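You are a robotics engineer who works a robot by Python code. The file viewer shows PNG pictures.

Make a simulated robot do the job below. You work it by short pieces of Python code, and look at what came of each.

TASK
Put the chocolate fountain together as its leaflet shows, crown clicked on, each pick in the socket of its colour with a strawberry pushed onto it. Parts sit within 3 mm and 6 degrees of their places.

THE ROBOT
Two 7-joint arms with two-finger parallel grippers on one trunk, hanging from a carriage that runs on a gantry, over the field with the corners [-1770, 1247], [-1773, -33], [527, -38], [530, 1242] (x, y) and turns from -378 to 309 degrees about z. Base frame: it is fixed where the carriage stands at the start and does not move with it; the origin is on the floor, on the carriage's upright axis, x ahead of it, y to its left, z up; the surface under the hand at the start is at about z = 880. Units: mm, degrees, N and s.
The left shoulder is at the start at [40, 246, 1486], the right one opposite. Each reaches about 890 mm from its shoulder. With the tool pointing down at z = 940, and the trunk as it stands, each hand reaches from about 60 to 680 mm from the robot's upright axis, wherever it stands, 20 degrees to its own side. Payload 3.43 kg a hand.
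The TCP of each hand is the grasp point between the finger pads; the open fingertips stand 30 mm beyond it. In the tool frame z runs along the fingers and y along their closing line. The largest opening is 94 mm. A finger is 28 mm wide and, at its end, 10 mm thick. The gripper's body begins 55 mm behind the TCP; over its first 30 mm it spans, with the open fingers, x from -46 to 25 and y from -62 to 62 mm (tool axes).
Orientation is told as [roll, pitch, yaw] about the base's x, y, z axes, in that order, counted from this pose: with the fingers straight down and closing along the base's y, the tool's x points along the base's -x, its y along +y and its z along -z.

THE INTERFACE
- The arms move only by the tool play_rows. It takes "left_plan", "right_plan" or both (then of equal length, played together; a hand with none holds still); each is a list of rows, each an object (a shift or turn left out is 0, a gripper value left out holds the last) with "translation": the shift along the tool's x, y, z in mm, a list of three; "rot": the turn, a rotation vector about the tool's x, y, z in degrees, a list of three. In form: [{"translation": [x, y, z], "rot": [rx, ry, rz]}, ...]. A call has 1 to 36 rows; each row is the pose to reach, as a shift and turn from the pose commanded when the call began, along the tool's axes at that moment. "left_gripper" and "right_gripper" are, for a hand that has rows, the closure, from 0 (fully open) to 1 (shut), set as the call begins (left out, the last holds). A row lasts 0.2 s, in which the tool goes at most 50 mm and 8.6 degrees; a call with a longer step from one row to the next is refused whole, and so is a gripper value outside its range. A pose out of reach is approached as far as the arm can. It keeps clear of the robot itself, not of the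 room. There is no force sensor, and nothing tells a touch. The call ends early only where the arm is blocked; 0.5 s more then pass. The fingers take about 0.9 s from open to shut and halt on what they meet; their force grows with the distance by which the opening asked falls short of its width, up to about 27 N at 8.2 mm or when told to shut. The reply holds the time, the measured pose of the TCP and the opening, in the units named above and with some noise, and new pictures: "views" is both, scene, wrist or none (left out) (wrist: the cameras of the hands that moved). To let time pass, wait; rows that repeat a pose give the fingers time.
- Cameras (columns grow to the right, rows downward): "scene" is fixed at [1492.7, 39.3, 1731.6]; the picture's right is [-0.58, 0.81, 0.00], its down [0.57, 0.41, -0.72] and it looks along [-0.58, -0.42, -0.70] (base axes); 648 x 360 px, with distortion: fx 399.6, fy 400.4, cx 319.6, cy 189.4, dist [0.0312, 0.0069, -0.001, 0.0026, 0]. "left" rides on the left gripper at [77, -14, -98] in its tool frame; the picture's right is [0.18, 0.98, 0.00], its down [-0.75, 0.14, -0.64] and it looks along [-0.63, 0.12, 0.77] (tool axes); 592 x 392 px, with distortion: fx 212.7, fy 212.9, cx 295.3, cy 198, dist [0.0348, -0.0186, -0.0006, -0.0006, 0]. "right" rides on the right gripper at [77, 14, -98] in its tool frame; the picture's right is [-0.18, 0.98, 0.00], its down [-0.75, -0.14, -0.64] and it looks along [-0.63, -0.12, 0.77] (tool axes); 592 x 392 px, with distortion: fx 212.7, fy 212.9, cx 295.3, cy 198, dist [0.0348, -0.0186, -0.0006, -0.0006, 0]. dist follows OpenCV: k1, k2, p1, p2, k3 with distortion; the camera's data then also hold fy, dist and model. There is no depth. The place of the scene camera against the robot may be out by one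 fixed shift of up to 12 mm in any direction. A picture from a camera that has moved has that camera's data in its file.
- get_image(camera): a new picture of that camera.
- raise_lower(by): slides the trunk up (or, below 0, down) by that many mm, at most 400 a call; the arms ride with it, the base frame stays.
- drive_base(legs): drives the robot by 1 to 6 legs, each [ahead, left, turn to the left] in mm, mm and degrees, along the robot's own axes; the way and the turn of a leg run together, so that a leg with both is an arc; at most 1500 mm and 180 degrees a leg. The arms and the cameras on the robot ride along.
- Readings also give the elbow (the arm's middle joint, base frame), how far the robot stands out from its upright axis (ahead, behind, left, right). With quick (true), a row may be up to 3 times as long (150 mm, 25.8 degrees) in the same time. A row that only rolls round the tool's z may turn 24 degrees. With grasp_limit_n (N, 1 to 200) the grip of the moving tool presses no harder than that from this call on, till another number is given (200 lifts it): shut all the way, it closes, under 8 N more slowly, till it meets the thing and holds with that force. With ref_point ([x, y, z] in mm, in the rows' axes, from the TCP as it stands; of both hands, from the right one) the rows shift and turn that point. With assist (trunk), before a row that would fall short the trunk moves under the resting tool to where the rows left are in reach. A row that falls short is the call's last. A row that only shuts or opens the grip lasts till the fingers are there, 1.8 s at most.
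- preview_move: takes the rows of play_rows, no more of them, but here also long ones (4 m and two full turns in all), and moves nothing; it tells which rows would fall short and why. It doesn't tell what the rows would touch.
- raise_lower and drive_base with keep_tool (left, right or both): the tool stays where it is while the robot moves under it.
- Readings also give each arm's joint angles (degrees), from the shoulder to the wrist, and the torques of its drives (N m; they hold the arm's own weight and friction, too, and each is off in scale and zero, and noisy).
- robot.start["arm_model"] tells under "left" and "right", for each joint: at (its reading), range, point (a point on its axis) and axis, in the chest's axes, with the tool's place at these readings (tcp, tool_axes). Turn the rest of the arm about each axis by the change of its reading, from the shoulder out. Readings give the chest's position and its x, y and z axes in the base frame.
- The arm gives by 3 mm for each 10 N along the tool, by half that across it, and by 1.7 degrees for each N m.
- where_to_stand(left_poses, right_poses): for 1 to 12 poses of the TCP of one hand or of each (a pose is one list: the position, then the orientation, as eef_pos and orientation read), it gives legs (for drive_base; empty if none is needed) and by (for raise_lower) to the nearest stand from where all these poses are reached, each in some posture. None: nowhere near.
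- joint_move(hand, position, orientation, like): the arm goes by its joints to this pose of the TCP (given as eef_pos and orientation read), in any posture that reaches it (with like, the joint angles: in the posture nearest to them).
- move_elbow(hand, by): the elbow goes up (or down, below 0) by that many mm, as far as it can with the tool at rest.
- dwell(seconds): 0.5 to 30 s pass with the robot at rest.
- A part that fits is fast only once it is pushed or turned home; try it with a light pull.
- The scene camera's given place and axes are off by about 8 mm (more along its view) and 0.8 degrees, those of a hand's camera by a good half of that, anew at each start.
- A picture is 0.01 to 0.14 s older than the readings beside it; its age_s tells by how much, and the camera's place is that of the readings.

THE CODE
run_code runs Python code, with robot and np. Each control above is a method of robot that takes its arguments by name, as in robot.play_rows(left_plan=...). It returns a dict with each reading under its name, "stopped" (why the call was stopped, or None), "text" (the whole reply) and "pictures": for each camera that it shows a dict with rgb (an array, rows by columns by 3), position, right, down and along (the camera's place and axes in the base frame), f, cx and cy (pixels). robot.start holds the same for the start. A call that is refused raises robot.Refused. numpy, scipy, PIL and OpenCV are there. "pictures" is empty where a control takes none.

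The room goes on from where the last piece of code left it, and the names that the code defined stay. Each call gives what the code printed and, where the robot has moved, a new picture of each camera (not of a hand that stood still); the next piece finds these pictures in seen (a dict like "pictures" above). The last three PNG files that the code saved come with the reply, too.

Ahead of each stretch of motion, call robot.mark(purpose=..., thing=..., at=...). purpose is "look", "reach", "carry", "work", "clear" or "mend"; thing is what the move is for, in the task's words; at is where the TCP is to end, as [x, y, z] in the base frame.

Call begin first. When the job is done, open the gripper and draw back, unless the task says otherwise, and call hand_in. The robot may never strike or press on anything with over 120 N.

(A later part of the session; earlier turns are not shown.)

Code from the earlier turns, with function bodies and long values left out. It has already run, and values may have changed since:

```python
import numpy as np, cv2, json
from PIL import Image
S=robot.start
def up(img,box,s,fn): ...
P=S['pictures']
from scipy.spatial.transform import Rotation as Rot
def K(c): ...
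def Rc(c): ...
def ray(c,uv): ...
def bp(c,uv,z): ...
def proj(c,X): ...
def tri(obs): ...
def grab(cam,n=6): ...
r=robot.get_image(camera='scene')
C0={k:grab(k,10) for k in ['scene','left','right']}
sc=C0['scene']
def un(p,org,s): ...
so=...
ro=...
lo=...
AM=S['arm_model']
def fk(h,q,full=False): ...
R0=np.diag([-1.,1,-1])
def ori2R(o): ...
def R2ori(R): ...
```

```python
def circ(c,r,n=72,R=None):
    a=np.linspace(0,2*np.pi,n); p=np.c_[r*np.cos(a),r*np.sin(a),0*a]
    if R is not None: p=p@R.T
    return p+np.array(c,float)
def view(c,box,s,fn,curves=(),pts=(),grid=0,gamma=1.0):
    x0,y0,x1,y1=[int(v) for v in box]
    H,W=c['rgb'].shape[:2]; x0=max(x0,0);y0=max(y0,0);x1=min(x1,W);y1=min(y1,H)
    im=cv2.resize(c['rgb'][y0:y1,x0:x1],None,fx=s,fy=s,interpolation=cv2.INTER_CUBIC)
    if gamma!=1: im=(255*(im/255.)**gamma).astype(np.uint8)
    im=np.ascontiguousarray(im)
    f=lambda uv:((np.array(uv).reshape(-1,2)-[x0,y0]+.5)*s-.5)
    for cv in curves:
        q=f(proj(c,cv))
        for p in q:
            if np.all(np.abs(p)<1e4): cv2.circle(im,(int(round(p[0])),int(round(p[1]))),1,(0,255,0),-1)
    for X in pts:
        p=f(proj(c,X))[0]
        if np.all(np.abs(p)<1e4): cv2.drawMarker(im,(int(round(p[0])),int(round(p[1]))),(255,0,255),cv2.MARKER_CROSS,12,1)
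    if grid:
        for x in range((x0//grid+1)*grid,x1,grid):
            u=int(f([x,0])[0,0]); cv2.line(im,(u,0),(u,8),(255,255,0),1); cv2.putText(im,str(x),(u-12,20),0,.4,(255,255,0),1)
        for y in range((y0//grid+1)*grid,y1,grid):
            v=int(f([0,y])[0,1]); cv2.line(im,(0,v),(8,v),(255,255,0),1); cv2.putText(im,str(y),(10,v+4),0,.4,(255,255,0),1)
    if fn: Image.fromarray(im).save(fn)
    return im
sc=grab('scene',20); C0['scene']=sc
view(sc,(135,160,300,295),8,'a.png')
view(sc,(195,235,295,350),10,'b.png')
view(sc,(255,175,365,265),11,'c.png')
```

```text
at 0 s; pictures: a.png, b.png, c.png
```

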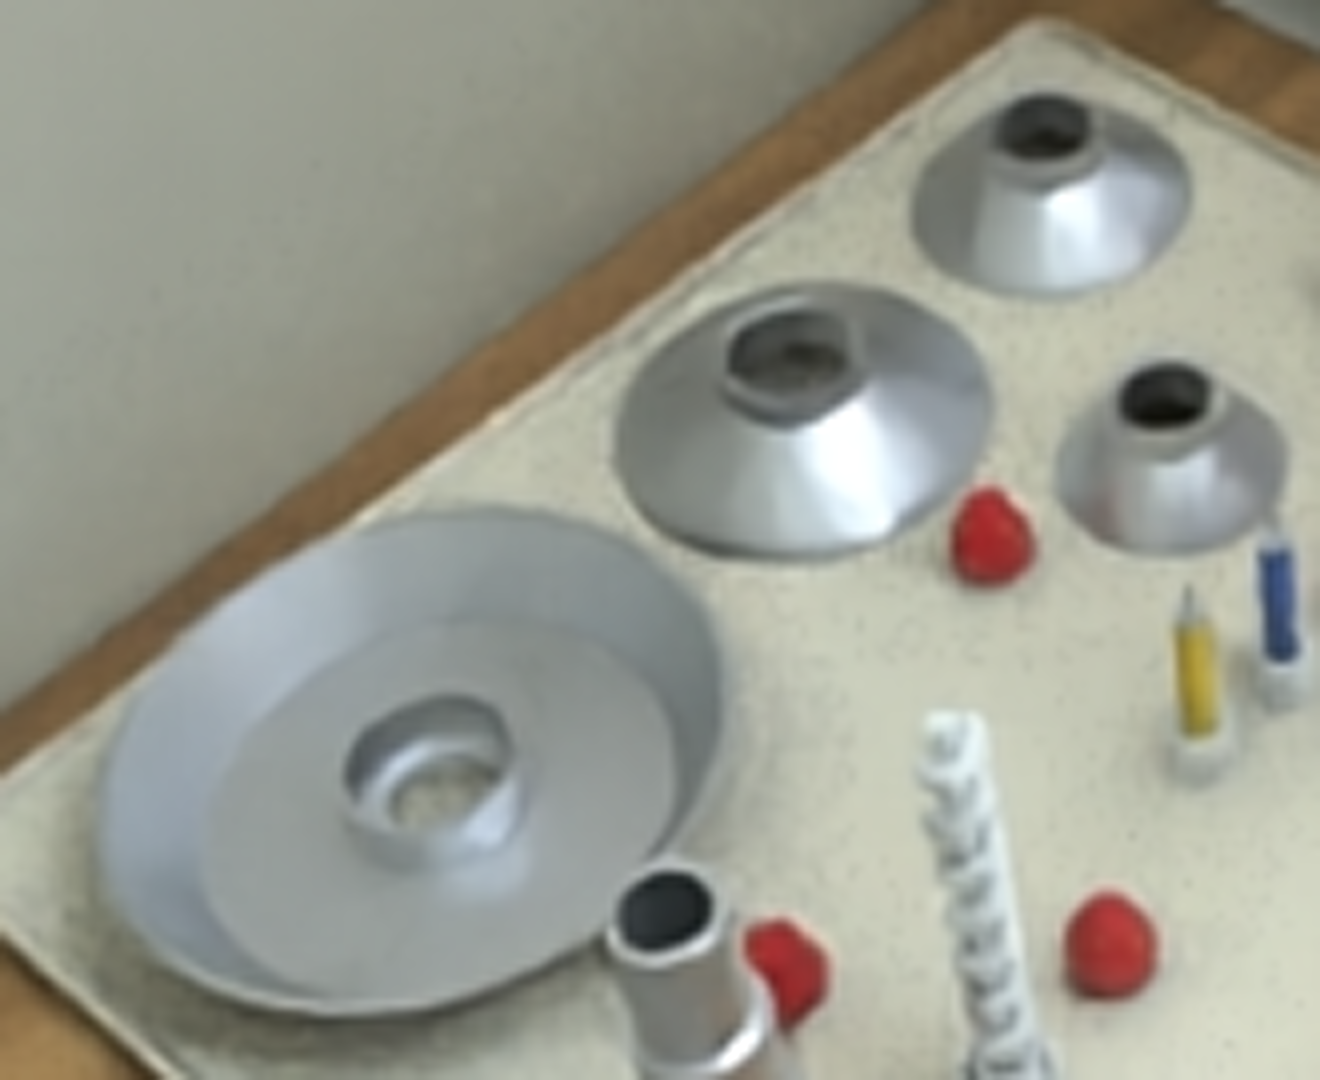

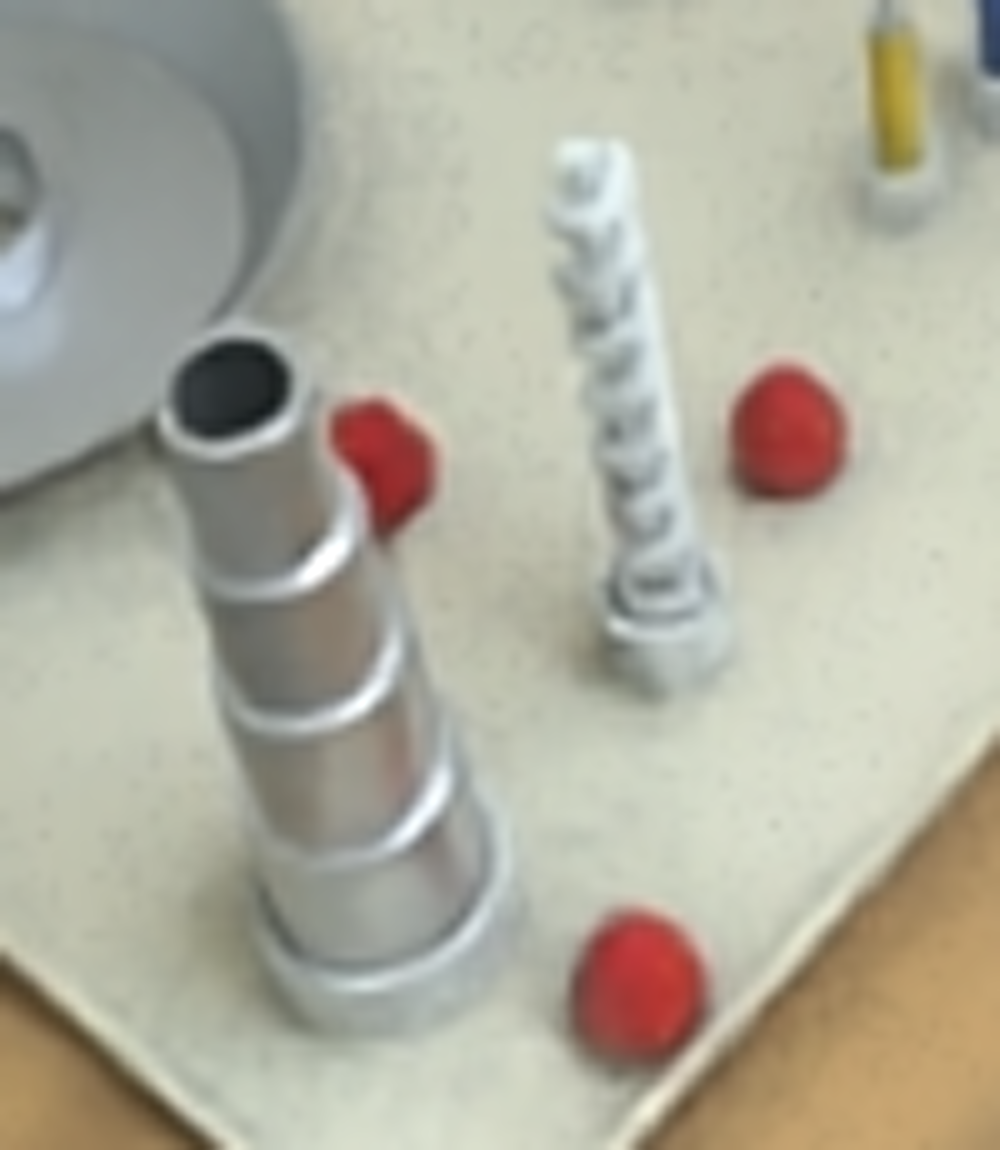

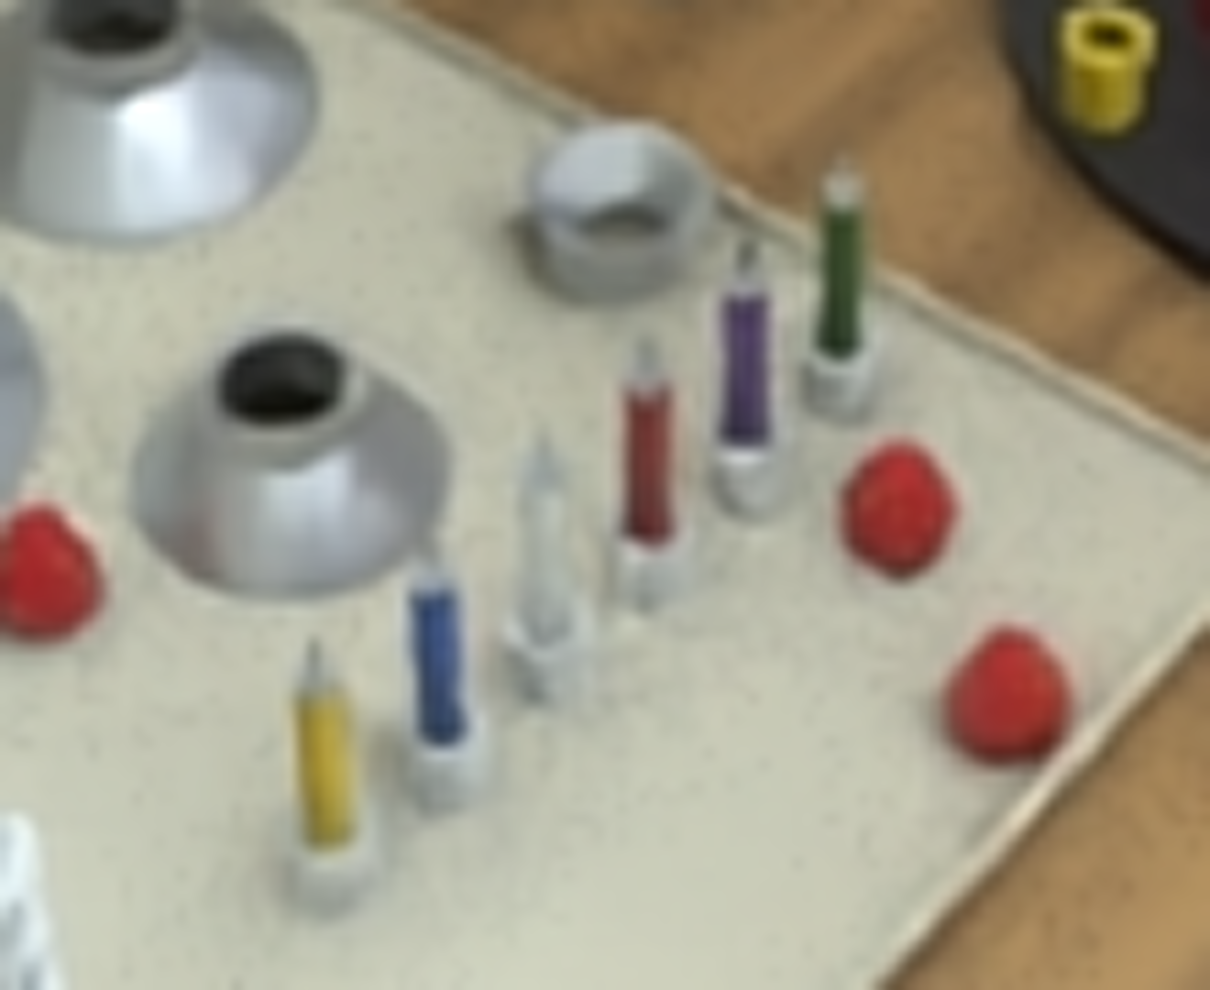

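```python
from scipy.optimize import least_squares
def fitc(c,uv,z=None,xy=None,z0=950):
    uv=np.array(uv,float)
    if z is not None:
        P=bp(c,uv,z)[:,:2]; m=P.mean(0)
        r=least_squares(lambda p:np.linalg.norm(P-p[:2],axis=1)-p[2],[m[0],m[1],20])
        return np.r_[r.x[:2],z,r.x[2]].round(1),np.std(r.fun).round(2)
    r=least_squares(lambda p:np.linalg.norm(bp(c,uv,p[0])[:,:2]-xy,axis=1)-p[1],[z0,20])
    return np.r_[xy,r.x].round(1),np.std(r.fun).round(2)
A=lambda L:[un(p,(135,160),8) for p in L]
B=lambda L:[un(p,(195,235),10) for p in L]
Cc=lambda L:[un(p,(255,175),11) for p in L]
zt=884
f=fitc(sc,A([(203,850),(250,720),(350,645),(480,618),(620,660),(676,770),(240,950)]),z=zt+3);print('bowl floor',f); xy=f[0][:2]
print('bowl rim',fitc(sc,A([(97,840),(170,650),(330,535),(480,507),(650,560),(728,700),(680,860),(500,995),(350,1020),(180,975)]),xy=xy))
print('collar in',fitc(sc,A([(345,778),(380,715),(450,692),(500,712),(513,755)]),xy=xy))
print('hole',fitc(sc,A([(390,805),(410,775),(450,762),(490,775)]),xy=xy))
f=fitc(sc,A([(614,450),(650,520),(780,560),(900,530),(975,460),(995,400),(950,322),(840,282),(700,325)]),z=zt);print('big',f); xy=f[0][:2]
print(' hole',fitc(sc,A([(725,362),(750,318),(800,304),(845,325),(850,360),(820,392),(770,402),(740,390)]),xy=xy))
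f=fitc(sc,A([(911,212),(945,272),(1040,298),(1140,265),(1192,190),(1160,125),(940,150)]),z=zt);print('mid',f); xy=f[0][:2]
print(' hole',fitc(sc,A([(994,130),(1010,102),(1045,93),(1080,104),(1091,128),(1070,155),(1035,162),(1005,152)]),xy=xy))
f=fitc(sc,A([(1057,478),(1085,530),(1160,554),(1250,528),(1288,460),(1255,395),(1085,415)]),z=zt);print('small',f); xy=f[0][:2]
print(' hole',fitc(sc,A([(1118,400),(1135,370),(1170,361),(1200,372),(1212,395),(1195,422),(1160,431),(1130,422)]),xy=xy))
f=fitc(sc,B([(262,960),(300,1015),(370,1040),(450,1020),(505,970),(527,905)]),z=zt);print('tower holder',f); xy=f[0][:2]
print(' holder top',fitc(sc,B([(255,925),(295,975),(360,995),(440,968),(495,915),(512,850)]),xy=xy))
for nm,L in dict(top_out=[(158,415),(180,450),(215,460),(270,440),(305,385),(285,335),(240,322),(185,345)],top_in=[(171,400),(190,430),(220,439),(265,422),(292,380),(275,347),(240,336),(195,355)],s3=[(200,580),(250,603),(310,590),(350,550),(365,510)],s2=[(225,705),(285,738),(350,718),(392,675),(405,630)],s1=[(265,845),(320,870),(390,852),(440,800),(453,760)]).items():
    print(nm,fitc(sc,B(L),xy=xy,z0=1000))
f=fitc(sc,B([(605,660),(630,690),(670,698),(715,678),(735,635)]),z=zt);print('auger holder',f); xy=f[0][:2]
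print(' holder top',fitc(sc,B([(600,615),(620,638),(660,645),(705,622),(725,585)]),xy=xy))
def zat(c,uv,xy):
    d=ray(c,uv)[0];o=np.array(c['position']);t=np.dot(np.array(xy)-o[:2],d[:2])/np.dot(d[:2],d[:2]);return (o+t*d).round(1)
print('auger top',zat(sc,B([(585,165)]),xy))
f=fitc(sc,Cc([(540,265),(570,295),(610,303),(660,290),(690,255)]),z=zt);print('crown',f); xy=f[0][:2]
print(' rim',fitc(sc,Cc([(527,190),(560,135),(625,118),(690,145),(714,190),(680,235),(620,250),(550,232)]),xy=xy))
for nm,b,t,h in [('Y',(331,885),(314,640),(322,695)),('B',(447,780),(430,540),(435,595)),('W',(552,675),(543,432),(545,490)),('R',(655,580),(647,338),(648,390)),('P',(750,490),(748,240),(746,297)),('G',(840,398),(846,150),(843,205))]:
    X=bp(sc,Cc([b]),zt); print(nm,X.round(),zat(sc,Cc([t]),X[:2]),zat(sc,Cc([h]),X[:2]))
for p in Cc([(898,515),(1008,703)])+A([(992,542),(1110,950)])+B([(640,990),(380,468)]): print('straw',bp(sc,p,zt+14).round())
```

```text
bowl floor (array([1188.7, -588.6,  887. ,   73.8]), np.float64(1.22))
bowl rim (array([1188.7, -588.6,  912.9,   98.2]), np.float64(1.79))
collar in (array([1188.7, -588.6, 1731.6,  697.6]), np.float64(0.0))
hole (array([1188.7, -588.6, 1731.6,  697.6]), np.float64(0.0))
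big (array([ 999.2, -610.8,  884. ,   67. ]), np.float64(0.93))
 hole (array([ 999.2, -610.8,  917.8,   23.1]), np.float64(1.01))
mid (array([ 860. , -614.7,  884. ,   54.4]), np.float64(1.13))
 hole (array([ 860. , -614.7,  919.7,   19. ]), np.float64(0.66))
small (array([ 939.6, -488.9,  884. ,   41.6]), np.float64(0.73))
 hole (array([ 939.6, -488.9,  919.2,   16.5]), np.float64(0.54))
tower holder (array([1252.4, -368.7,  884. ,   29.7]), np.float64(0.21))
 holder top (array([1252.4, -368.7,  904. ,   28.7]), np.float64(0.26))
top_out (array([1252.4, -368.7, 1089. ,   14.7]), np.float64(0.75))
top_in (array([1252.4, -368.7, 1089.8,   11.2]), np.float64(0.36))
s3 (array([1252.4, -368.7,  939.2,   60.1]), np.float64(6.81))
s2 (array([1252.4, -368.7,  996.6,   19.4]), np.float64(1.01))
s1 (array([1252.4, -368.7,  946.6,   22. ]), np.float64(0.79))
auger holder (array([1165.3, -363.9,  884. ,   15.6]), np.float64(0.07))
 holder top (array([1165.3, -363.9,  907. ,   15.1]), np.float64(0.23))
auger top [1164.4 -363.1 1067.5]
crown (array([ 826.1, -470.3,  884. ,   20.9]), np.float64(0.22))
 rim (array([ 826.1, -470.3,  907.9,   25.1]), np.float64(1.45))
Y [1035. -399.  884.] [1034.1 -397.6  973.9] [1033.8 -397.2  954.5]
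B [ 995. -396.  884.] [ 994.9 -395.7  972.1] [ 994.8 -395.5  952.8]
W [ 954. -394.  884.] [ 954.1 -394.3  972.8] [ 954.1 -394.4  952.6]
R [ 915. -392.  884.] [ 915.3 -392.6  972.4] [ 915.3 -392.6  954.2]
P [ 876. -390.  884.] [ 876.7 -390.5  975. ] [ 876.9 -390.8  955.1]
G [ 836. -389.  884.] [ 836.4 -389.2  974.2] [ 836.5 -389.5  955.1]
straw [ 872. -348.  898.]
straw [ 906. -293.  898.]
straw [1012. -508.  898.]
straw [1113. -370.  898.]
straw [1239. -306.  898.]
straw [1177. -445.  898.]
at 0 s; pictures: none, as the robot has not moved
```

```python
def Rz(a): return Rot.from_euler('z',a,degrees=True).as_matrix()
def TR(yaw,tilt=0):
    # fingers lean toward heading yaw by tilt, camera side up/back
    return Rz(yaw)@Rot.from_euler('y',-tilt,degrees=True).as_matrix()@R0
def fkw(h,q,st):
    p,T,pts,ax=fk(h,q,True); R=Rz(st[2]); o=np.array([st[0],st[1],st[3]])
    return R@p+o,R@T,pts@R.T+o,ax@R.T
def jac(p,pts,ax): return np.r_[np.cross(ax,p-pts).T,ax.T*200]
def ik(h,p,T,st,q0,it=60,null=0.0,qref=None):
    rg=np.array(AM[h]['range']); q=np.array(q0,float)
    for i in range(it):
        pp,TT,pts,ax=fkw(h,q,st)
        e=np.r_[p-pp,Rot.from_matrix(T@TT.T).as_rotvec()*200]
        J=jac(pp,pts,ax)
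        n=np.linalg.norm(e)
        if n<0.05 and (null==0 or i>25): break
        if n>80: e=e*80/n
        Jp=J.T@np.linalg.inv(J@J.T+25*np.eye(6))
        dq=Jp@e
        if null:
            m=(q-rg.mean(1))/((rg[:,1]-rg[:,0])/2)
            dq=dq+(np.eye(7)-np.linalg.pinv(J)@J)@(-null*m**5)
        q=np.clip(q+np.degrees(dq),rg[:,0],rg[:,1])
    pp,TT,pts,ax=fkw(h,q,st)
    err=np.linalg.norm(np.r_[p-pp,Rot.from_matrix(T@TT.T).as_rotvec()*200])
    return q,err,np.min(np.minimum(q-rg[:,0],rg[:,1]-q)),pts
rng=np.random.default_rng(0)
def best(h,p,T,st,n=5):
    rg=np.array(AM[h]['range']); out=[]
    seeds=[[30,40,-30,80,0,-50,0],[60,70,-70,90,0,0,60],[20,80,-20,100,30,0,-60],[0,60,0,100,0,-60,0],[80,60,-80,60,-40,-40,0]]
    for s in seeds[:n]:
        q,e,m,pts=ik(h,np.array(p,float),T,st,s,null=.3)
        if e<1: out.append((m,q,pts[3]))
    if not out: return None
    return max(out,key=lambda o:o[0])
import time;t0=time.time()
np.set_printoptions(suppress=True,linewidth=160)
for hd in [-90,-105]:
  for zc in [1235,1385]:
    st=(527,-33,hd,zc); print(st)
    for nm,p,T in [('bowl',(1189,-589,919),TR(-50)),('bowl15',(1189,-589,919),TR(-50,15)),('tower',(1252,-369,1085),TR(-40)),('big',(985,-600,930),TR(-40,60)),('fbowl',(598,-325,985),TR(-90)),('fhigh',(598,-325,1350),TR(-90)),('ftier',(610,-310,1040),TR(-125,60))]:
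        b=best('left',p,T,st,3)
        print('  ',nm,None if b is None else (round(b[0]),b[1].round(),b[2].round()))
print(time.time()-t0)
```

```text
(527, -33, -90, 1235)
   bowl (16, array([ 52.,  34.,  28.,  38., -28., -99.,  25.]), array([ 975., -306., 1090.]))
   bowl15 (24, array([ 45.,  26.,  21.,  55.,  51., -91., -43.]), array([ 931., -305., 1043.]))
   tower None
   big (32, array([ 29.,  52., -54., 101.,  51., -83.,  47.]), array([1027., -201., 1047.]))
   fbowl None
   fhigh (0, array([ 164.,   20., -105.,  107.,  -84.,   69.,  171.]), array([ 859., -171., 1549.]))
   ftier None
(527, -33, -90, 1385)
   bowl None
   bowl15 (37, array([ 35.,  31.,  23.,  39., -22., -68.,  25.]), array([ 959., -261., 1171.]))
   tower (4, array([ -58.,  143.,  -54.,   78.,   37.,   35., -164.]), array([ 998., -298., 1505.]))
   big (46, array([ 28.,  46., -64.,  82.,  36., -69.,  74.]), array([ 998., -205., 1166.]))
   fbowl None
   fhigh None
   ftier (1, array([  2.,  55., -81., 143.,  45., -35.,   9.]), array([1035.,  -84., 1168.]))
(527, -33, -105, 1235)
   bowl (8, array([  32.,   40.,   54.,   57.,  -23., -107.,   14.]), array([ 944., -338., 1038.]))
   bowl15 (17, array([ 25.,  32.,  60.,  73., -30., -98.,  18.]), array([ 918., -313.,  995.]))
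   tower (19, array([ 22., 128., -61.,  79., -63.,  40., 127.]), array([1044., -157., 1413.]))
   big (31, array([-10.,  66., -20., 113.,  50., -84.,  56.]), array([1048., -218., 1084.]))
   fbowl None
   fhigh None
   ftier None
(527, -33, -105, 1385)
   bowl (28, array([ 29.,  44.,  46.,  30., -25., -80.,  20.]), array([ 965., -326., 1198.]))
   bowl15 (43, array([ 15.,  36.,  51.,  53., -34., -72.,  31.]), array([ 943., -274., 1138.]))
   tower (27, array([ 39., 113., -78.,  78., -57.,  25., 129.]), array([1083., -160., 1472.]))
   big (41, array([  8.,  64., -52.,  94.,  29., -74.,  93.]), array([1029., -252., 1221.]))
   fbowl (1, array([ -16.,   16.,  -30.,  135.,   14., -114.,   36.]), array([ 849.,  -93., 1061.]))
   fhigh None
   ftier None
3.0164105892181396
at 0 s; pictures: none, as the robot has not moved
```

```python
# fast FK
AMc={}
for h in AM:
    m=AM[h]; a=np.array(m['axis']); a/=np.linalg.norm(a,axis=1,keepdims=True)
    Ks=np.array([[[0,-v[2],v[1]],[v[2],0,-v[0]],[-v[1],v[0],0]] for v in a])
    U,_,Vt=np.linalg.svd(np.array(m['tool_axes']).T)
    AMc[h]=(np.array(m['point']),a,Ks,Ks@Ks,np.array(m['at']),np.array(m['tcp']),U@Vt,np.array(m['range']))
def fkb(h,Q):
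    Pn,a,Ks,K2,at,tcp,TA,rg=AMc[h]; N=len(Q); th=np.radians(Q-at)
    R=np.tile(np.eye(3),(N,1,1)); t=np.zeros((N,3)); pts=np.zeros((N,7,3)); ax=np.zeros((N,7,3))
    for i in range(7):
        pts[:,i]=R@Pn[i]+t; ax[:,i]=R@a[i]
        Ri=np.eye(3)+np.sin(th[:,i])[:,None,None]*Ks[i]+(1-np.cos(th[:,i]))[:,None,None]*K2[i]
        R=R@Ri; t=pts[:,i]-R@Pn[i]
    return R@tcp+t,R@TA,pts,ax
def ikb(h,Pc,Tc,Q,it=50,null=.3):
    rg=AMc[h][7]; Q=np.array(Q,float)
    for i in range(it):
        p,T,pts,ax=fkb(h,Q)
        e=np.c_[Pc-p,Rot.from_matrix(Tc@T.transpose(0,2,1)).as_rotvec()*200]
        n=np.linalg.norm(e,axis=1)
        if i==it-1: break
        e=e*np.minimum(1,100/np.maximum(n,1e-9))[:,None]
        J=np.concatenate([np.cross(ax,p[:,None]-pts),ax*200],2).transpose(0,2,1)
        Jp=J.transpose(0,2,1)@np.linalg.inv(J@J.transpose(0,2,1)+9*np.eye(6))
        dq=(Jp@e[:,:,None])[:,:,0]
        if null and i<it-6:
            m=(Q-rg.mean(1))/((rg[:,1]-rg[:,0])/2); g=-null*m**7
            dq+=g-(Jp@(J@g[:,:,None]))[:,:,0]
        Q=np.clip(Q+np.degrees(np.clip(dq,-.5,.5)),rg[:,0],rg[:,1])
    return Q,n,np.minimum(Q-rg[:,0],rg[:,1]-Q).min(1),pts
def toch(p,T,st):
    R=Rz(st[2]); return R.T@(np.array(p,float)-[st[0],st[1],st[3]]),R.T@T
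SEEDS=np.array([[30,40,-30,80,0,-50,0],[60,70,-70,90,0,0,60],[20,120,-30,110,-50,20,100],[-20,120,10,120,-50,10,139],[80,90,-90,110,-30,10,0],[90,40,-100,100,-40,-40,0],[0,90,-60,120,30,-30,-90],[120,60,-130,100,-50,20,-100],[40,100,-70,120,-50,0,-100]],float)
def bests(h,items):
    Pc=[];Tc=[];Q=[]
    for p,T,st in items:
        a,b=toch(p,T,st)
        for s in SEEDS: Pc.append(a);Tc.append(b);Q.append(s)
    Q,n,m,pts=ikb(h,np.array(Pc),np.array(Tc),Q)
    m=np.where(n<1.5,m,-1).reshape(len(items),-1); i=m.argmax(1)
    return m.max(1),Q.reshape(len(items),-1,7)[np.arange(len(items)),i]
poses=[('bowl',(1189,-589,919),TR(-50)),('bowl15',(1189,-589,919),TR(-50,15)),('auger',(1165,-364,1060),TR(-50)),('tower',(1252,-369,1085),TR(-50)),('big',(985,-600,930),TR(-40,60)),('pick',(915,-392,960),TR(-90)),('straw',(1239,-306,915),TR(-40)),('fbowl',(598,-325,985),TR(-110)),('f1160',(598,-325,1160),TR(-110)),('fhigh',(598,-325,1350),TR(-110)),('ftier',(610,-310,1040),TR(-125,60)),('ftierH',(610,-310,1220),TR(-125,60))]
print([p[0] for p in poses])
for s3 in [(527,-33,-105),(527,-33,-90),(527,-33,-75),(527,60,-90),(527,120,-100),(450,-33,-90)]:
    for zc in [1300,1400,1500,1600]:
        st=s3+(zc,)
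        m,Q=bests('left',[(p,T,st) for n,p,T in poses]); print(st,m.round())
```

```text
['bowl', 'bowl15', 'auger', 'tower', 'big', 'pick', 'straw', 'fbowl', 'f1160', 'fhigh', 'ftier', 'ftierH']
(527, -33, -105, 1300) [18. 27. 22. 25. 36. 14. 33.  1. -1. -1. -1. -1.]
(527, -33, -105, 1400) [24. 46. 31. 32. 43. 24. 28.  4. -1.  2.  0. -1.]
(527, -33, -105, 1500) [-1. 12. 40. 45. 52. 38. 38. 21.  3. -1. 19. -1.]
(527, -33, -105, 1600) [-1. -1. 33. 42. 27. 52. -1. 33.  9. -1. 39.  4.]
(527, -33, -90, 1300) [25. 32. 22. 24. 38. 21. 28. -1. -1.  5. -1. -1.]
(527, -33, -90, 1400) [-1. 34. 23. 26. 48. 17. 35.  2. -1. -1.  4. -1.]
(527, -33, -90, 1500) [-1. -1. 24. 19. 54. 28. 42. 18. -1. -1. 22. -1.]
(527, -33, -90, 1600) [-1. -1. 35. 35. -1. 38. -1. 31.  6. -1. 42.  7.]
(527, -33, -75, 1300) [-1. 26. 20. 14. 43. 12. 13.  4.  0. 10. -1. -1.]
(527, -33, -75, 1400) [-1. -1.  9.  8. 51. 16. 23. 12.  0.  5.  8. -1.]
(527, -33, -75, 1500) [-1. -1. 17. 18. 29. 22. 34. 18.  6.  0. 25. -1.]
(527, -33, -75, 1600) [-1. -1. 31. 30. -1. 33. -1. 26. 12.  1. 45. 11.]
(527, 60, -90, 1300) [-1. -1. 22. 20. 45. 10. 13.  9.  6.  8. -1. -1.]
(527, 60, -90, 1400) [-1. -1. 14.  6. 55. 17. 26. 13.  6. 10. 11. -1.]
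(527, 60, -90, 1500) [-1. -1. 18. 24. -1. 24. 25. 18. 11.  6. 28.  0.]
(527, 60, -90, 1600) [-1. -1. 34. 21. -1. 37. -1. 24. 13.  6. 48. 14.]
(527, 120, -100, 1300) [-1. -1. 21. 22. 47. 15. 15. 12. 10.  6.  0. -1.]
(527, 120, -100, 1400) [-1. -1. 20. 10. 49. 17. 30. 13. 10.  9. 13. -1.]
(527, 120, -100, 1500) [-1. -1. 20. 29. -1. 26. -1. 18. 12. 10. 30.  2.]
(527, 120, -100, 1600) [-1. -1. 38. -1. -1. 41. -1. 25. 13. 10. 50. 16.]
(450, -33, -90, 1300) [-1. 24. 24. 28. 46. 29. 16.  1. -1.  4. -1. -1.]
(450, -33, -90, 1400) [-1. -1. 28. 13. 55. 20. 34. 12. -1.  2.  2. -1.]
(450, -33, -90, 1500) [-1. -1. 23. 28. 49. 31. -1. 20.  3. -1. 20. -1.]
(450, -33, -90, 1600) [-1. -1. 38. -1. -1. 41. -1. 32. 12. -1. 41.  5.]
at 0 s; pictures: none, as the robot has not moved
```

```python
xs=[100,200,300,400,500,600]; ys=[-100,0,100,200,300,400,500,600,700]
for dz in [-600,-450,-300,-150]:
    print('dz',dz,'cols y',ys)
    it=[((x,y,dz),TR(np.degrees(np.arctan2(y-246,x-40))*.7),(0,0,0,0)) for x in xs for y in ys]
    m,Q=bests('left',it)
    for x,row in zip(xs,m.reshape(len(xs),-1)): print('  ',x,row.round().astype(int))
```

```text
dz -600 cols y [-100, 0, 100, 200, 300, 400, 500, 600, 700]
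   100 [29 36 33 27 27 32 27 27 35]
   200 [24 32 36 33 34 38 43 46 48]
   300 [18 27 31 28 32 38 42 43 38]
   400 [12 19 24 25 27 30 35 43 -1]
   500 [-1 17 22 25 29 34 41 -1 -1]
   600 [-1 -1 -1 22 23 -1 -1 -1 -1]
dz -450 cols y [-100, 0, 100, 200, 300, 400, 500, 600, 700]
   100 [ 7  9  5  0  0  7 17 32 37]
   200 [ 7  8 11  7  8 13 24 36 42]
   300 [10 11 12 13 15 21 27 29 28]
   400 [11 12 13 14 15 17 19 20 22]
   500 [ 7 13 14 15 15 16 17 22 21]
   600 [-1 11 15 18 18 21 29 -1 -1]
dz -300 cols y [-100, 0, 100, 200, 300, 400, 500, 600, 700]
   100 [-1 -1 -1 -1 -1 -1  2 14 21]
   200 [-1  0 -1 -1 -1 -1  9 27 28]
   300 [ 5 -1 -1 -1  4 10 22 24 25]
   400 [12 11  9 10 11 19 25 25 21]
   500 [11 12 12 12 10 10 11  8 10]
   600 [-1 10 11 11 11 10  8 20 -1]
dz -150 cols y [-100, 0, 100, 200, 300, 400, 500, 600, 700]
   100 [-1 -1 -1 -1 -1 -1 -1  2  9]
   200 [ 2  2 -1 -1 -1 -1  6 13 16]
   300 [ 3 -1 -1 -1 -1  7 17 19 21]
   400 [12  8  6  8 12 17 18 19 20]
   500 [10 12 11  9  6 11 13 12  8]
   600 [-1 10 10  8  6  4  0 -1 -1]
at 0 s; pictures: none, as the robot has not moved
```

```python
for i in range(4):
    c=robot.get_image(camera='left')['pictures']['left']; print(c['position'],c['along'],c['right'])
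from scipy.spatial.transform import Slerp
from scipy.ndimage import gaussian_filter1d
LAST=dict(S)
def meas(h): return np.array(LAST[h+'_eef_pos'],float),ori2R(LAST[h+'_orientation'])
CMD={h:meas(h) for h in ['left','right']}
def dense(p0,R0_,wps,rnd=25):
    P=[np.array(p0,float)]+[np.array(w[0],float) for w in wps]; Rs=[R0_]
    for w in wps: Rs.append(Rs[-1] if w[1] is None else w[1])
    PP=[P[0][None]];QQ=[Rot.from_matrix(Rs[0]).as_quat()[None]]
    for i in range(len(P)-1):
        ang=np.degrees(Rot.from_matrix(Rs[i].T@Rs[i+1]).magnitude())
        n=int(max(np.linalg.norm(P[i+1]-P[i]),ang*5.5,2)); t=np.linspace(0,1,n+1)[1:]
        PP.append(P[i]+t[:,None]*(P[i+1]-P[i])); QQ.append(Slerp([0,1],Rot.from_matrix([Rs[i],Rs[i+1]]))(t).as_quat())
    PP=np.vstack(PP);QQ=np.vstack(QQ)
    for i in range(1,len(QQ)):
        if QQ[i]@QQ[i-1]<0: QQ[i]*=-1
    if rnd and len(wps)>1:
        X=np.c_[PP,QQ]; n=len(X); w=np.minimum(np.minimum(np.arange(n),n-1-np.arange(n)),rnd)
        cs=np.vstack([np.zeros(7),np.cumsum(X,0)]); i=np.arange(n)
        X=(cs[i+w+1]-cs[i-w])/(2*w+1)[:,None]; PP=X[:,:3];QQ=X[:,3:]
    return PP,Rot.from_quat(QQ)
def plan(h,wps,v=42,w=7.5,rnd=25,n=None,start=None,ramp=2):
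    p0,Q0=CMD[h] if start is None else start
    PP,RR=dense(p0,Q0,wps,rnd)
    ds=np.maximum(np.linalg.norm(np.diff(PP,axis=0),axis=1)/v,np.degrees((RR[:-1].inv()*RR[1:]).magnitude())/w)+1e-9
    s=np.r_[0,np.cumsum(ds)]; N=1
    prof=lambda N:np.minimum(1,np.minimum(np.arange(N)+1,N-np.arange(N))/(ramp+1))
    while prof(N).sum()<s[-1]: N+=1
    if n: N=max(N,n)
    t=np.cumsum(prof(N)); t=np.minimum(t/t[-1]*s[-1],s[-1])
    Pn=np.c_[[np.interp(t,s,PP[:,k]) for k in range(3)]].T; Rn=Slerp(s,RR)(t).as_matrix()
    return list(zip(Pn,Rn))
def rows(h,L):
    p0,Q0=CMD[h]
    return [dict(translation=(Q0.T@(p-p0)).round(3).tolist(),rot=np.degrees(Rot.from_matrix(Q0.T@R).as_rotvec()).round(3).tolist()) for p,R in L]
def show(r,hs=('left',)):
    print('t',r['time_s'],'stopped',r['stopped'],'stand',r['robot x, y, heading'],r['chest position'][2])
    for h in hs: print(' ',h,r[h+'_eef_pos'],r[h+'_orientation'],'gap',r[h+'_finger_gap'],'q',r[h+'_joint angles'],'elbow',r[h+'_elbow'],'\n    tq',r[h+'_joint torques'],'meas-cmd',(np.array(r[h+'_eef_pos'])-CMD[h][0]).round(1))
LOG=[]
def play(L=None,Rr=None,g=None,gr=None,**kw):
    a={}
    if L is not None: a['left_plan']=rows('left',L)
    if Rr is not None: a['right_plan']=rows('right',Rr)
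    if g is not None: a['left_gripper']=g
    if gr is not None: a['right_gripper']=gr
    r=robot.play_rows(**a,**kw); LAST.update(r); LOG.append(r)
    for h,X in (('left',L),('right',Rr)):
        if X is not None: CMD[h]=X[-1] if r['stopped'] is None else meas(h)
    if r['stopped']: print(r['text'])
    show(r,[h for h,X in (('left',L),('right',Rr)) if X is not None]); return r
def prev(L=None,Rr=None):
    a={}
    if L is not None: a['left_plan']=rows('left',L)
    if Rr is not None: a['right_plan']=rows('right',Rr)
    r=robot.preview_move(**a); print(len(L if L is not None else Rr),'rows:',r['text']); return r
def stand(): return tuple(LAST['robot x, y, heading'])+(LAST['chest position'][2],)
wl=[((520,250,1190),TR(20)),((380,590,1200),TR(50,10))]
wr=[((380,-227,1160),TR(80,45))]
L=plan('left',wl,rnd=120); Rr=plan('right',wr,n=len(L)); L=plan('left',wl,rnd=120,n=len(Rr))
r=prev(L,Rr); print(r.keys())
# leaflet top corners
for a,b in [((276,86),None),((356,37),None)]:
    for y in (-620,-660): 
        d=ray(sc,a)[0];o=sc['position'];print(a,(o+d*(y-o[1])/d[1]).round())
print(tri([(sc,(384.3,113)),(C0['right'],(218,22.5))]))
```

```text
[ 463.5  -54.4 1238.3] [ 0.6308  0.1168 -0.7671] [-0.1832  0.9831 -0.0009]
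[ 463.5  -54.4 1238.3] [ 0.6308  0.1168 -0.7671] [-0.1832  0.9831 -0.0009]
[ 463.5  -54.4 1238.3] [ 0.6308  0.1168 -0.7671] [-0.1832  0.9831 -0.0009]
[ 463.5  -54.4 1238.3] [ 0.6308  0.1168 -0.7671] [-0.1832  0.9831 -0.0009]
18 rows: left hand would fall short: row 3, 4, 5, 6, 7, 8, 9, 10, 11, 12, 13, 14, 15, 16, 17, 18 (row 3: joint 6 at its end (1 is at the shoulder); short by 19.0 mm and 1.0 degrees; another posture of the arm reaches the last pose; with assist the robot looks for a place from which the rows are in reach)
dict_keys(['stopped', 'text', 'left hand would fall short', 'pictures'])
(276, 86) [ 772. -620. 1177.]
(276, 86) [ 728. -660. 1143.]
(356, 37) [ 362. -620. 1165.]
(356, 37) [ 293. -660. 1131.]
(array([ 303.67807523, -508.60762272,  881.83874341]), [array([0.1, 0. ]), array([-0.1,  0.1])])
at 0 s; pictures: scene
```

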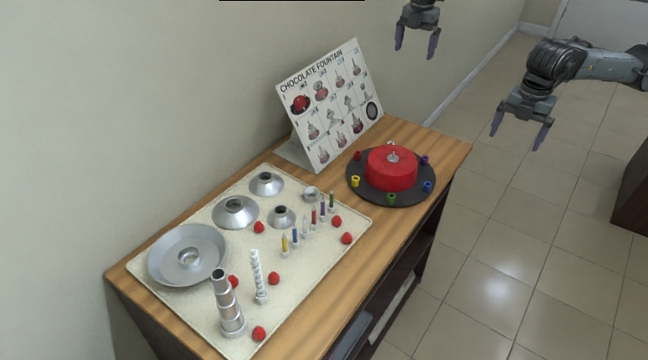

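```python
def swivel(pts,h='left'):
    s=pts[:,1];e=pts[:,3];w=pts[:,5]; u=w-s;u/=np.linalg.norm(u,axis=1,keepdims=True)
    dn=np.array([0,0,-1.])-u*(-u[:,2:3]); dn/=np.linalg.norm(dn,axis=1,keepdims=True)
    out=np.cross(u,dn)*(1 if h=='left' else -1); v=e-s
    return np.degrees(np.arctan2((v*out).sum(1),(v*dn).sum(1)))
def family(p,T,st,h='left',N=300):
    a,b=toch(p,T,st); rg=AMc[h][7]; Q=rng.uniform(rg[:,0],rg[:,1],(N,7))
    Q,n,m,pts=ikb(h,np.tile(a,(N,1)),np.tile(b,(N,1,1)),Q,it=40,null=0)
    ok=n<1; Q=Q[ok]; pts=pts[ok]; sw=swivel(pts,h); m=np.minimum(Q-rg[:,0],rg[:,1]-Q)[:,:6].min(1)
    return Q,sw,m
bins=np.arange(-30,181,15)
def famrow(nm,p,T,st):
    Q,sw,m=family(p,T,st)
    print('%-8s'%nm,' '.join('%3s'%(int(m[(np.abs(sw-b)<8)].max()) if (np.abs(sw-b)<8).any() else '.') for b in bins))
print('        ',' '.join('%3d'%b for b in bins))
famrow('start',(540,-39,1141),TR(0),(0,0,0,1485))
famrow('travel',(380,590,1200),TR(50,10),(0,0,0,1485))
stB=(522,-30,-105,1420)
famrow('bowl',(1189,-589,919),TR(-50,10),stB)
famrow('bowlup',(1100,-500,1160),TR(-50,10),stB)
for st in [(522,80,-90,1500),(522,80,-90,1620),(522,60,-75,1620),(450,100,-90,1620)]:
    print(st)
    for nm,p,T in poses[2:]+[('towerUp',(1100,-369,1250),TR(-50)),('mid',(900,-400,1350),TR(-80))]: famrow(nm,p,T,st)
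```

```text
-30 -15   0  15  30  45  60  75  90 105 120 135 150 165 180
start      .   0   4   2   .   .   .   .   .   2  10  15  14   .   .
travel     .   .   .   .   .   .   .   .   .   8  22  27  22  14   .
bowl      33  38  38  37  32  28  23  20   .  12   9   9   6  29  16
bowlup     .   .   .   .   .   .   .   .   .   5  16  30  26  15  11
(522, 80, -90, 1500)
auger      5  17  18  13   .   0   .   0   3   7  16  26  15   .   .
tower     29  28  24  28  26  23  19  13  13   .   .   .   0   .   0
big        .   .   .   .   .   .   .   .   .   .   .   .   .   .   .
pick       2  20  25  15   2   2   4   9  15  24  32  29   4   .   .
straw      .   .   .   .   .   .   .   .   .   .   .   .   .   .   .
fbowl      .  14  18  15   .   .   .   5  14  24  25  14   0   .   .
f1160      .   .   .   .   .   .   .   .   .   6  24  24  11   .   .
fhigh      .   .   .   .   .   .   .   .   .   .   0  22  18   .   .
ftier      4  22  29  29  28  29  29  29  30  10   .   .   .   .   .
ftierH     3   3   3   3   2   2   2   2   2   2   .   .   .   .   .
towerUp    .   .   .   .   .   .   .   .   .   .   6  23  23  11   .
mid        .   .   .   .   .   .   .   .   .   .   7  12   6   .   .
(522, 80, -90, 1620)
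auger     33  38  38  38  33  27  23  19  14   .   .   7   5  22   .
tower      .   .   .   .   .   .   .   .   .   .   .   .   .   .   .
big        .   .   .   .   .   .   .   .   .   .   .   .   .   .   .
pick      21  25  31  37  41  43  36  31  30  33  38  39  23   1   .
straw      .   .   .   .   .   .   .   .   .   .   .   .   .   .   .
fbowl      8  17  24  29  32  29  24  25  29  32  26  13   .   .   .
f1160      2   8   9   8   .   .   .   .   8  15  23  17   4   .   .
fhigh      .   .   .   .   .   .   .   .   .   5  16  24  12   .   .
ftier      9  23  34  44  52  53  54  54  36  18   2   .   .   .   .
ftierH     4  19  19  19  18  18  19  19  20  14   .   .   .   .   .
towerUp    .   1   2   1   .   .   .   .   .   8  19   8   9  10   .
mid        .   .   .   .   .   .   .   .   .   2  12  14   8   .   .
(522, 60, -75, 1620)
auger      .   .   9   .   .   .   .   .   .   .   .   .   .   .   .
tower      .   .   .   .   .   .   .   .   .   .   .   .   .   .   .
big        .   .   .   .   .   .   .   .   .   .   .   .   .   .   .
pick      18  21  25  29  29  26  22  16  14  12  10   8  10  13  13
straw      .   .   .   .   .   .   .   .   .   .   .   .   .   .   .
fbowl      4  11  17  20  22  23  23  22  21  19  16   9   .   .   .
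f1160      .   9  10   9   0   .   .   .   7  16  23  18   8   .   .
fhigh      .   .   .   .   .   .   .   .   .   4  18  23  16  10   .
ftier     12  21  34  42  49  52  53  47  29  10   .   .   .   .   .
ftierH     6  24  25  24  24  24  24  24  24  14   0   .   .   .   .
towerUp    .   4   6   3   .   .   .   .   .   4  12  20   0   .   .
mid        .   .   .   .   .   .   .   .   .   0  14  19   2   .   .
(450, 100, -90, 1620)
auger      .   .   .   .   .   .   .   .   .   .   .   .   .   .   .
tower      .   .   .   .   .   .   .   .   .   .   .   .   .   .   .
big        .   .   .   .   .   .   .   .   .   .   .   .   .   .   .
pick      28  31  31  31  28  24  20  16  13  11   9   7   5  12  20
straw      .   .   .   .   .   .   .   .   .   .   .   .   .   .   .
fbowl      8  17  25  31  33  27  24  25  28  34  33  14   .   .   .
f1160      2   5   9   8   1   .   .   .   5  19  24  16   0   .   .
fhigh      .   .   .   .   .   .   .   .   .   2  19  18   0   .   .
ftier      6  16  26  36  48  53  54  55  55  41  14   0   .   .   .
ftierH     1  12  22  21  21  20  20  20  20  20   4   .   .   .   .
towerUp    .   .   9   .   .   .   .   .   .   0   8  18   0   1   1
mid        .   .   .   .   .   .   .   .   .   0  11  15  13   2   .
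at 0 s; pictures: none, as the robot has not moved
```

```python
print('        ',' '.join('%3d'%b for b in bins))
for st in [(522,-30,-105,1350),(522,40,-90,1400),(522,100,-100,1400)]:
    print(st)
    for nm,p,T in poses+[('towerUp',(1100,-369,1250),TR(-50)),('mid',(900,-400,1350),TR(-80))]: famrow(nm,p,T,st)
Q,sw,m=family((380,590,1180),TR(50,10),(0,0,0,1485),N=600)
for i in np.argsort(-m)[:8]: print(Q[i].round(),sw[i].round(),m[i].round())
```

```text
-30 -15   0  15  30  45  60  75  90 105 120 135 150 165 180
(522, -30, -105, 1350)
bowl      27  30  27  30  28  22  18  14  11  10   .   3   0   .   2
bowl15    39  36  34  39  37  24  19  18  20  24  32  38  15   .   .
auger      .   .   .   .   .   .   .   .   .   4  18  26  25  20  14
tower      .   .   .   .   .   .   .   .   .   .   9  25  29  26  21
big        9  18  26  32  30  27  28  41  41  39  41  22   6   .   .
pick       .   .   .   .   .   .   .   .   0  14  19  18  17  17  10
straw      .   8  11   8   .   .   .   .   2   9  20  26  40  41  40
fbowl      .   .   .   .   .   .   .   .   .   .   .   5   2   .   .
f1160      .   .   .   .   .   .   .   .   .   .   .   .   .   .   .
fhigh      .   .   .   .   .   .   .   .   .   .   .   .   0   .   .
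ftier      .   .   .   .   .   .   .   .   .   .   .   .   .   .   .
ftierH     .   .   .   .   .   .   .   .   .   .   .   .   .   .   .
towerUp    .   .   .   .   .   .   .   .   .   .   2   9   0   .   .
mid        .   .   .   .   .   .   .   .   .   .   0   4   .   .   .
(522, 40, -90, 1400)
bowl       .   .   .   .   .   .   .   .   .   .   .   .   .   .   .
bowl15     .   .   .   .   .   .   .   .   .   .   .   .   .   .   .
auger      .   .   .   .   .   .   .   .   .   5  13  18  20  20   7
tower      .   .   4   .   .   .   .   .   .   .   0  11   9  12  11
big       16  22  28  38  42  49  55  54  51  51  43  26   7   0   .
pick       .   5   6   5   0   .   .   .   6  16  25  12   .   0   .
straw     23  28  24  28  23  12   8   8   8  12  19  32  34   .   .
fbowl      .   1   1   1   .   .   .   .   3  14  23  14   4   .   .
f1160      .   .   .   .   .   .   .   .   .   2  14  19   .   .   .
fhigh      .   .   .   .   .   .   .   .   .   .   0  13  19   .   .
ftier      9   9   8   8   8   8   9   9   9   6   .   .   .   .   .
ftierH     .   .   .   .   .   .   .   .   .   .   .   .   .   .   .
towerUp    .   .   .   .   .   .   .   .   .   .   1  18   7   4   .
mid        .   .   .   .   .   .   .   .   .   .   0   9   3   .   .
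(522, 100, -100, 1400)
bowl       .   .   .   .   .   .   .   .   .   .   .   .   .   .   .
bowl15     .   .   .   .   .   .   .   .   .   .   .   .   .   .   .
auger      .   0   1   0   .   .   .   .   .   3  14  28  29  27  16
tower      8   8   8  10   8   .   .   2   .   .   .   .   9  14  15
big       24  30  34  42  46  52  54  55  54  55  48  33   6   1   .
pick       0   6   7   6   0   .   .   .   6  16  25   8   .   2   0
straw     31  32  26  32  32  22  17  14  13  12  12  24  36   7   .
fbowl      .   1   1   1   .   .   .   .   2  15  23  17   0   .   .
f1160      .   .   .   .   .   .   .   .   .   1  17  22   .   .   .
fhigh      .   .   .   .   .   .   .   .   .   .   0  17   .   .   .
ftier      0  11  10  10  10  10  10  10  11  11   .   .   .   .   .
ftierH     .   .   .   .   .   .   .   .   .   .   .   .   .   .   .
towerUp    .   .   .   .   .   .   .   .   .   .   4  12  18   9   7
mid        .   .   .   .   .   .   .   .   .   .   0  10   3   .   .
[-18. 114. -13. 104. -50.   5. 161.] 136.0 33.0
[-21. 119. -15. 105. -44.   7. 164.] 142.0 28.0
[ 111.    6.  119.  104.   50.    5. -150.] -134.0 28.0
[-21. 119. -16. 105. -43.   7. 164.] 143.0 28.0
[ 107.    4.  114.  103.   56.    2. -147.] -128.0 27.0
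[ 107.    4.  114.  103.   56.    2. -147.] -128.0 27.0
[-22. 121. -17. 105. -40.   8. 165.] 145.0 26.0
[-15. 107.  -9. 103. -59.   1. 157.] 127.0 25.0
at 0 s; pictures: none, as the robot has not moved
```

```python
view(C0['left'],(230,130,592,392),3,'a.png',grid=50)
view(C0['right'],(400,100,592,392),4,'b.png',grid=50)
cl,cr=C0['left'],C0['right']
for uv in [(326,158),(420,176),(590,215),(470,310),(590,305),(585,360),(265,225)]:
    print(uv,bp(cl,uv,0).round(),bp(cl,uv,900).round())
print(tri([(cl,(326,158)),(cr,(413,143))]))
stB=(525,-32,-112,1350)
def TU(hd,tilt=0): return TR(hd+180,-tilt)   # fingers lean toward heading hd, camera on the upper/far side
print('        ',' '.join('%3d'%b for b in bins))
for nm,p,T in [('grasp',(1186,-586,919),TU(-45,10)),('grasp15',(1186,-586,919),TU(-45,15)),('pre',(1165,-565,1040),TU(-45,12)),('up',(1100,-500,1150),TU(-45,12))]: famrow(nm,p,T,stB)
Q,sw,m=family((1165,-565,1040),TU(-45,12),stB,N=600)
for i in np.argsort(-m)[:8]: print(Q[i].round(),sw[i].round(),m[i].round())
print(toch((1165,-565,1040),TU(-45,12),stB)[0])
```

```text
(326, 158) [1109.  269.    0.] [640.  34. 900.]
(420, 176) [1128.  947.    0.] [645. 219. 900.]
(590, 215) [1219. 2535.    0.] [670. 653. 900.]
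(470, 310) [2951. 2754.    0.] [1143.  713.  900.]
(590, 305) [2605. 4399.    0.] [1049. 1162.  900.]
(585, 360) [5115. 7749.    0.] [1734. 2078.  900.]
(265, 225) [1822.  -64.    0.] [835. -57. 900.]
(array([1129.75780374,  286.52081968,  -60.89380251]), [array([ 0.6, -1.4]), array([-0.3,  1.6])])
         -30 -15   0  15  30  45  60  75  90 105 120 135 150 165 180
grasp     28  33  29  32  28  18  14  12  13  18  24  37  29   5   2
grasp15   31  36  32  35  32  20  15  16  20  24  34  41  20  16   8
pre        .   7   9   5   .   .   .   .   3  13  25  35  36  30  20
up         .   .   .   .   .   .   .   .   .   5  21  22  15   8   2
[ 12. 109. -53.  80. -45.  15. -33.] 143.0 38.0
[ 10. 110. -53.  80. -44.  16. -32.] 144.0 37.0
[ 10. 110. -53.  80. -44.  16. -32.] 144.0 37.0
[  8. 110. -52.  80. -42.  17. -31.] 145.0 37.0
[  6. 111. -52.  81. -41.  17. -30.] 147.0 36.0
[ 18. 108. -56.  79. -49.  13. -36.] 139.0 35.0
[ 18. 108. -56.  79. -49.  13. -36.] 139.0 35.0
[ 18. 108. -56.  79. -49.  13. -36.] 139.0 35.0
[ 254.4407747   793.06298121 -310.        ]
at 0 s; pictures: a.png, b.png
```

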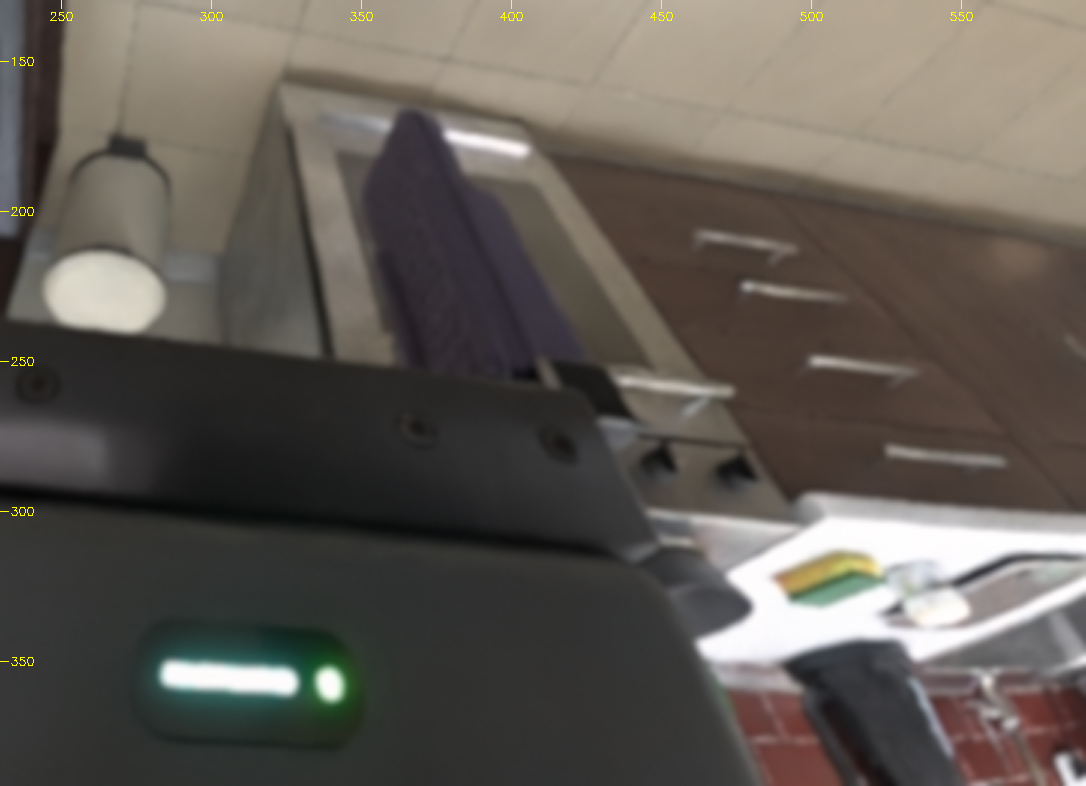

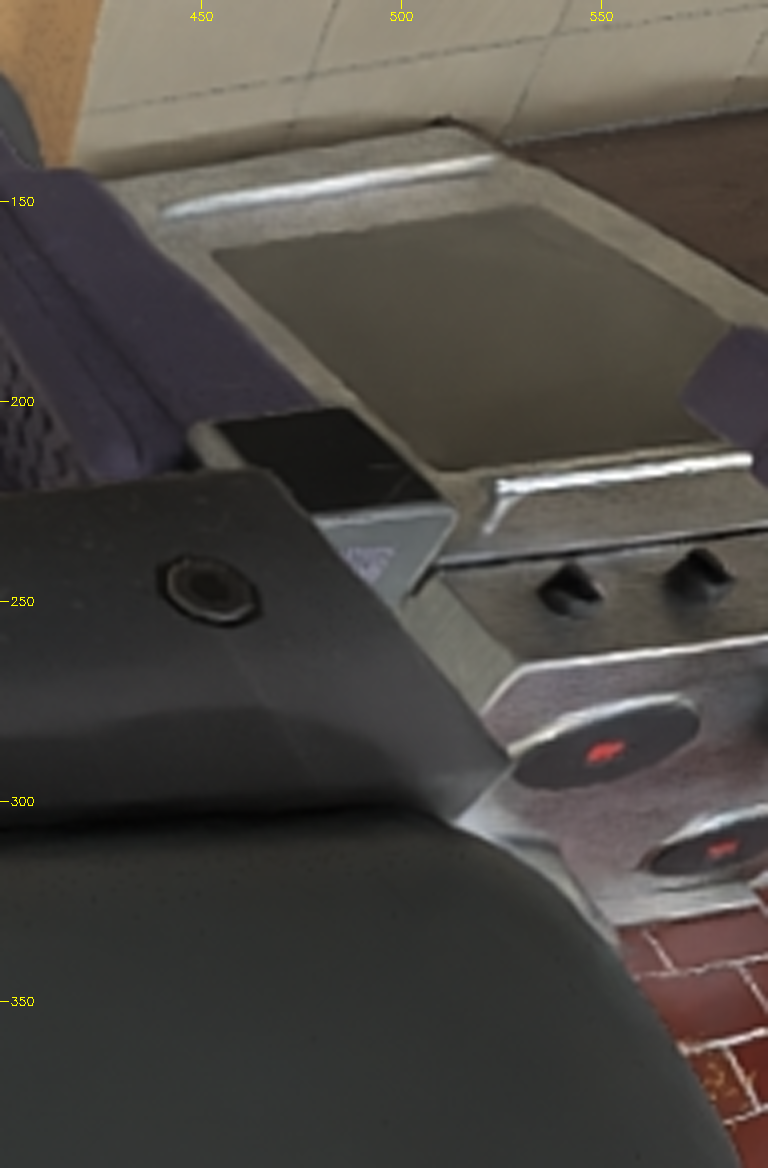

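```python
Rr=plan('right',[((375,-195,1195),TR(85,50))])
prev(None,Rr)
pT=np.array([310,590,1190.]); TT_=TU(-45+112,12)
Q,sw,m=family(pT,TT_,(0,0,0,1485),N=600)
ok=(sw>100); i=np.argmax(np.where(ok,m,-1)); print(Q[i].round(),sw[i],m[i],R2ori(TT_))
qlike=Q[i]
for zc in (1380,1410):
    famrow('grasp',(1186,-586,919),TU(-45,12),(525,-32,-112,zc))
```

```text
15 rows: every row is in reach
[  7. 113. -36. 115. -55.  -2.  -3.] 133.06202291904515 28.517035897635935 [   0.   12. -113.]
grasp     34  40  34  39  38  27  22  19  19  24  31  40  44   .   .
grasp     44  42  39  44  45  35  29  26  24  25  32  42  45  15   .
at 0 s; pictures: scene
```

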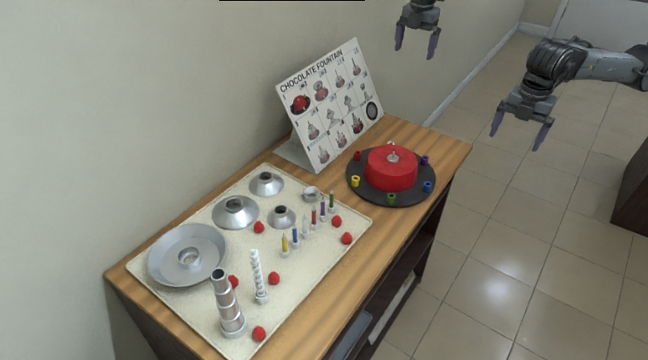

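```python
robot.mark(purpose='reach',thing='bowl of the chocolate fountain',at=[1186,-586,919])
r=robot.joint_move(hand='left',position=pT.tolist(),orientation=R2ori(TT_).tolist(),like=qlike.tolist()); LAST.update(r); CMD['left']=(pT,TT_); show(r)
robot.mark(purpose='look',thing='leaflet and base of the chocolate fountain',at=[375,-195,1195])
r=play(None,Rr)
```

```text
t 5.1 stopped None stand [0.2, 1.2, 0.1] 1486.3
  left [310.2, 589.8, 1190.1] [0.0, 11.9, -113.0] gap 93.9 q [9.1, 112.6, -36.9, 115.4, -55.6, -2.5, -4.0] elbow [48.8, 566.2, 1602.5] 
    tq [9.39, 11.07, 5.96, -0.58, 0.22, -0.14, 0.5] meas-cmd [ 0.2 -0.2  0.1]
t 8.6 stopped None stand [0.2, 1.2, 0.1] 1486.3
  right [376.0, -196.2, 1195.0] [-0.5, -50.0, 85.4] gap 93.9 q [-53.2, 116.5, 18.4, 125.6, -8.1, 21.1, 59.7] elbow [187.8, -545.5, 1560.3] 
    tq [14.44, 5.86, 8.16, 1.27, 1.51, 0.36, 0.01] meas-cmd [ 1.  -1.2  0. ]
at 9 s; pictures: scene, right, left
```

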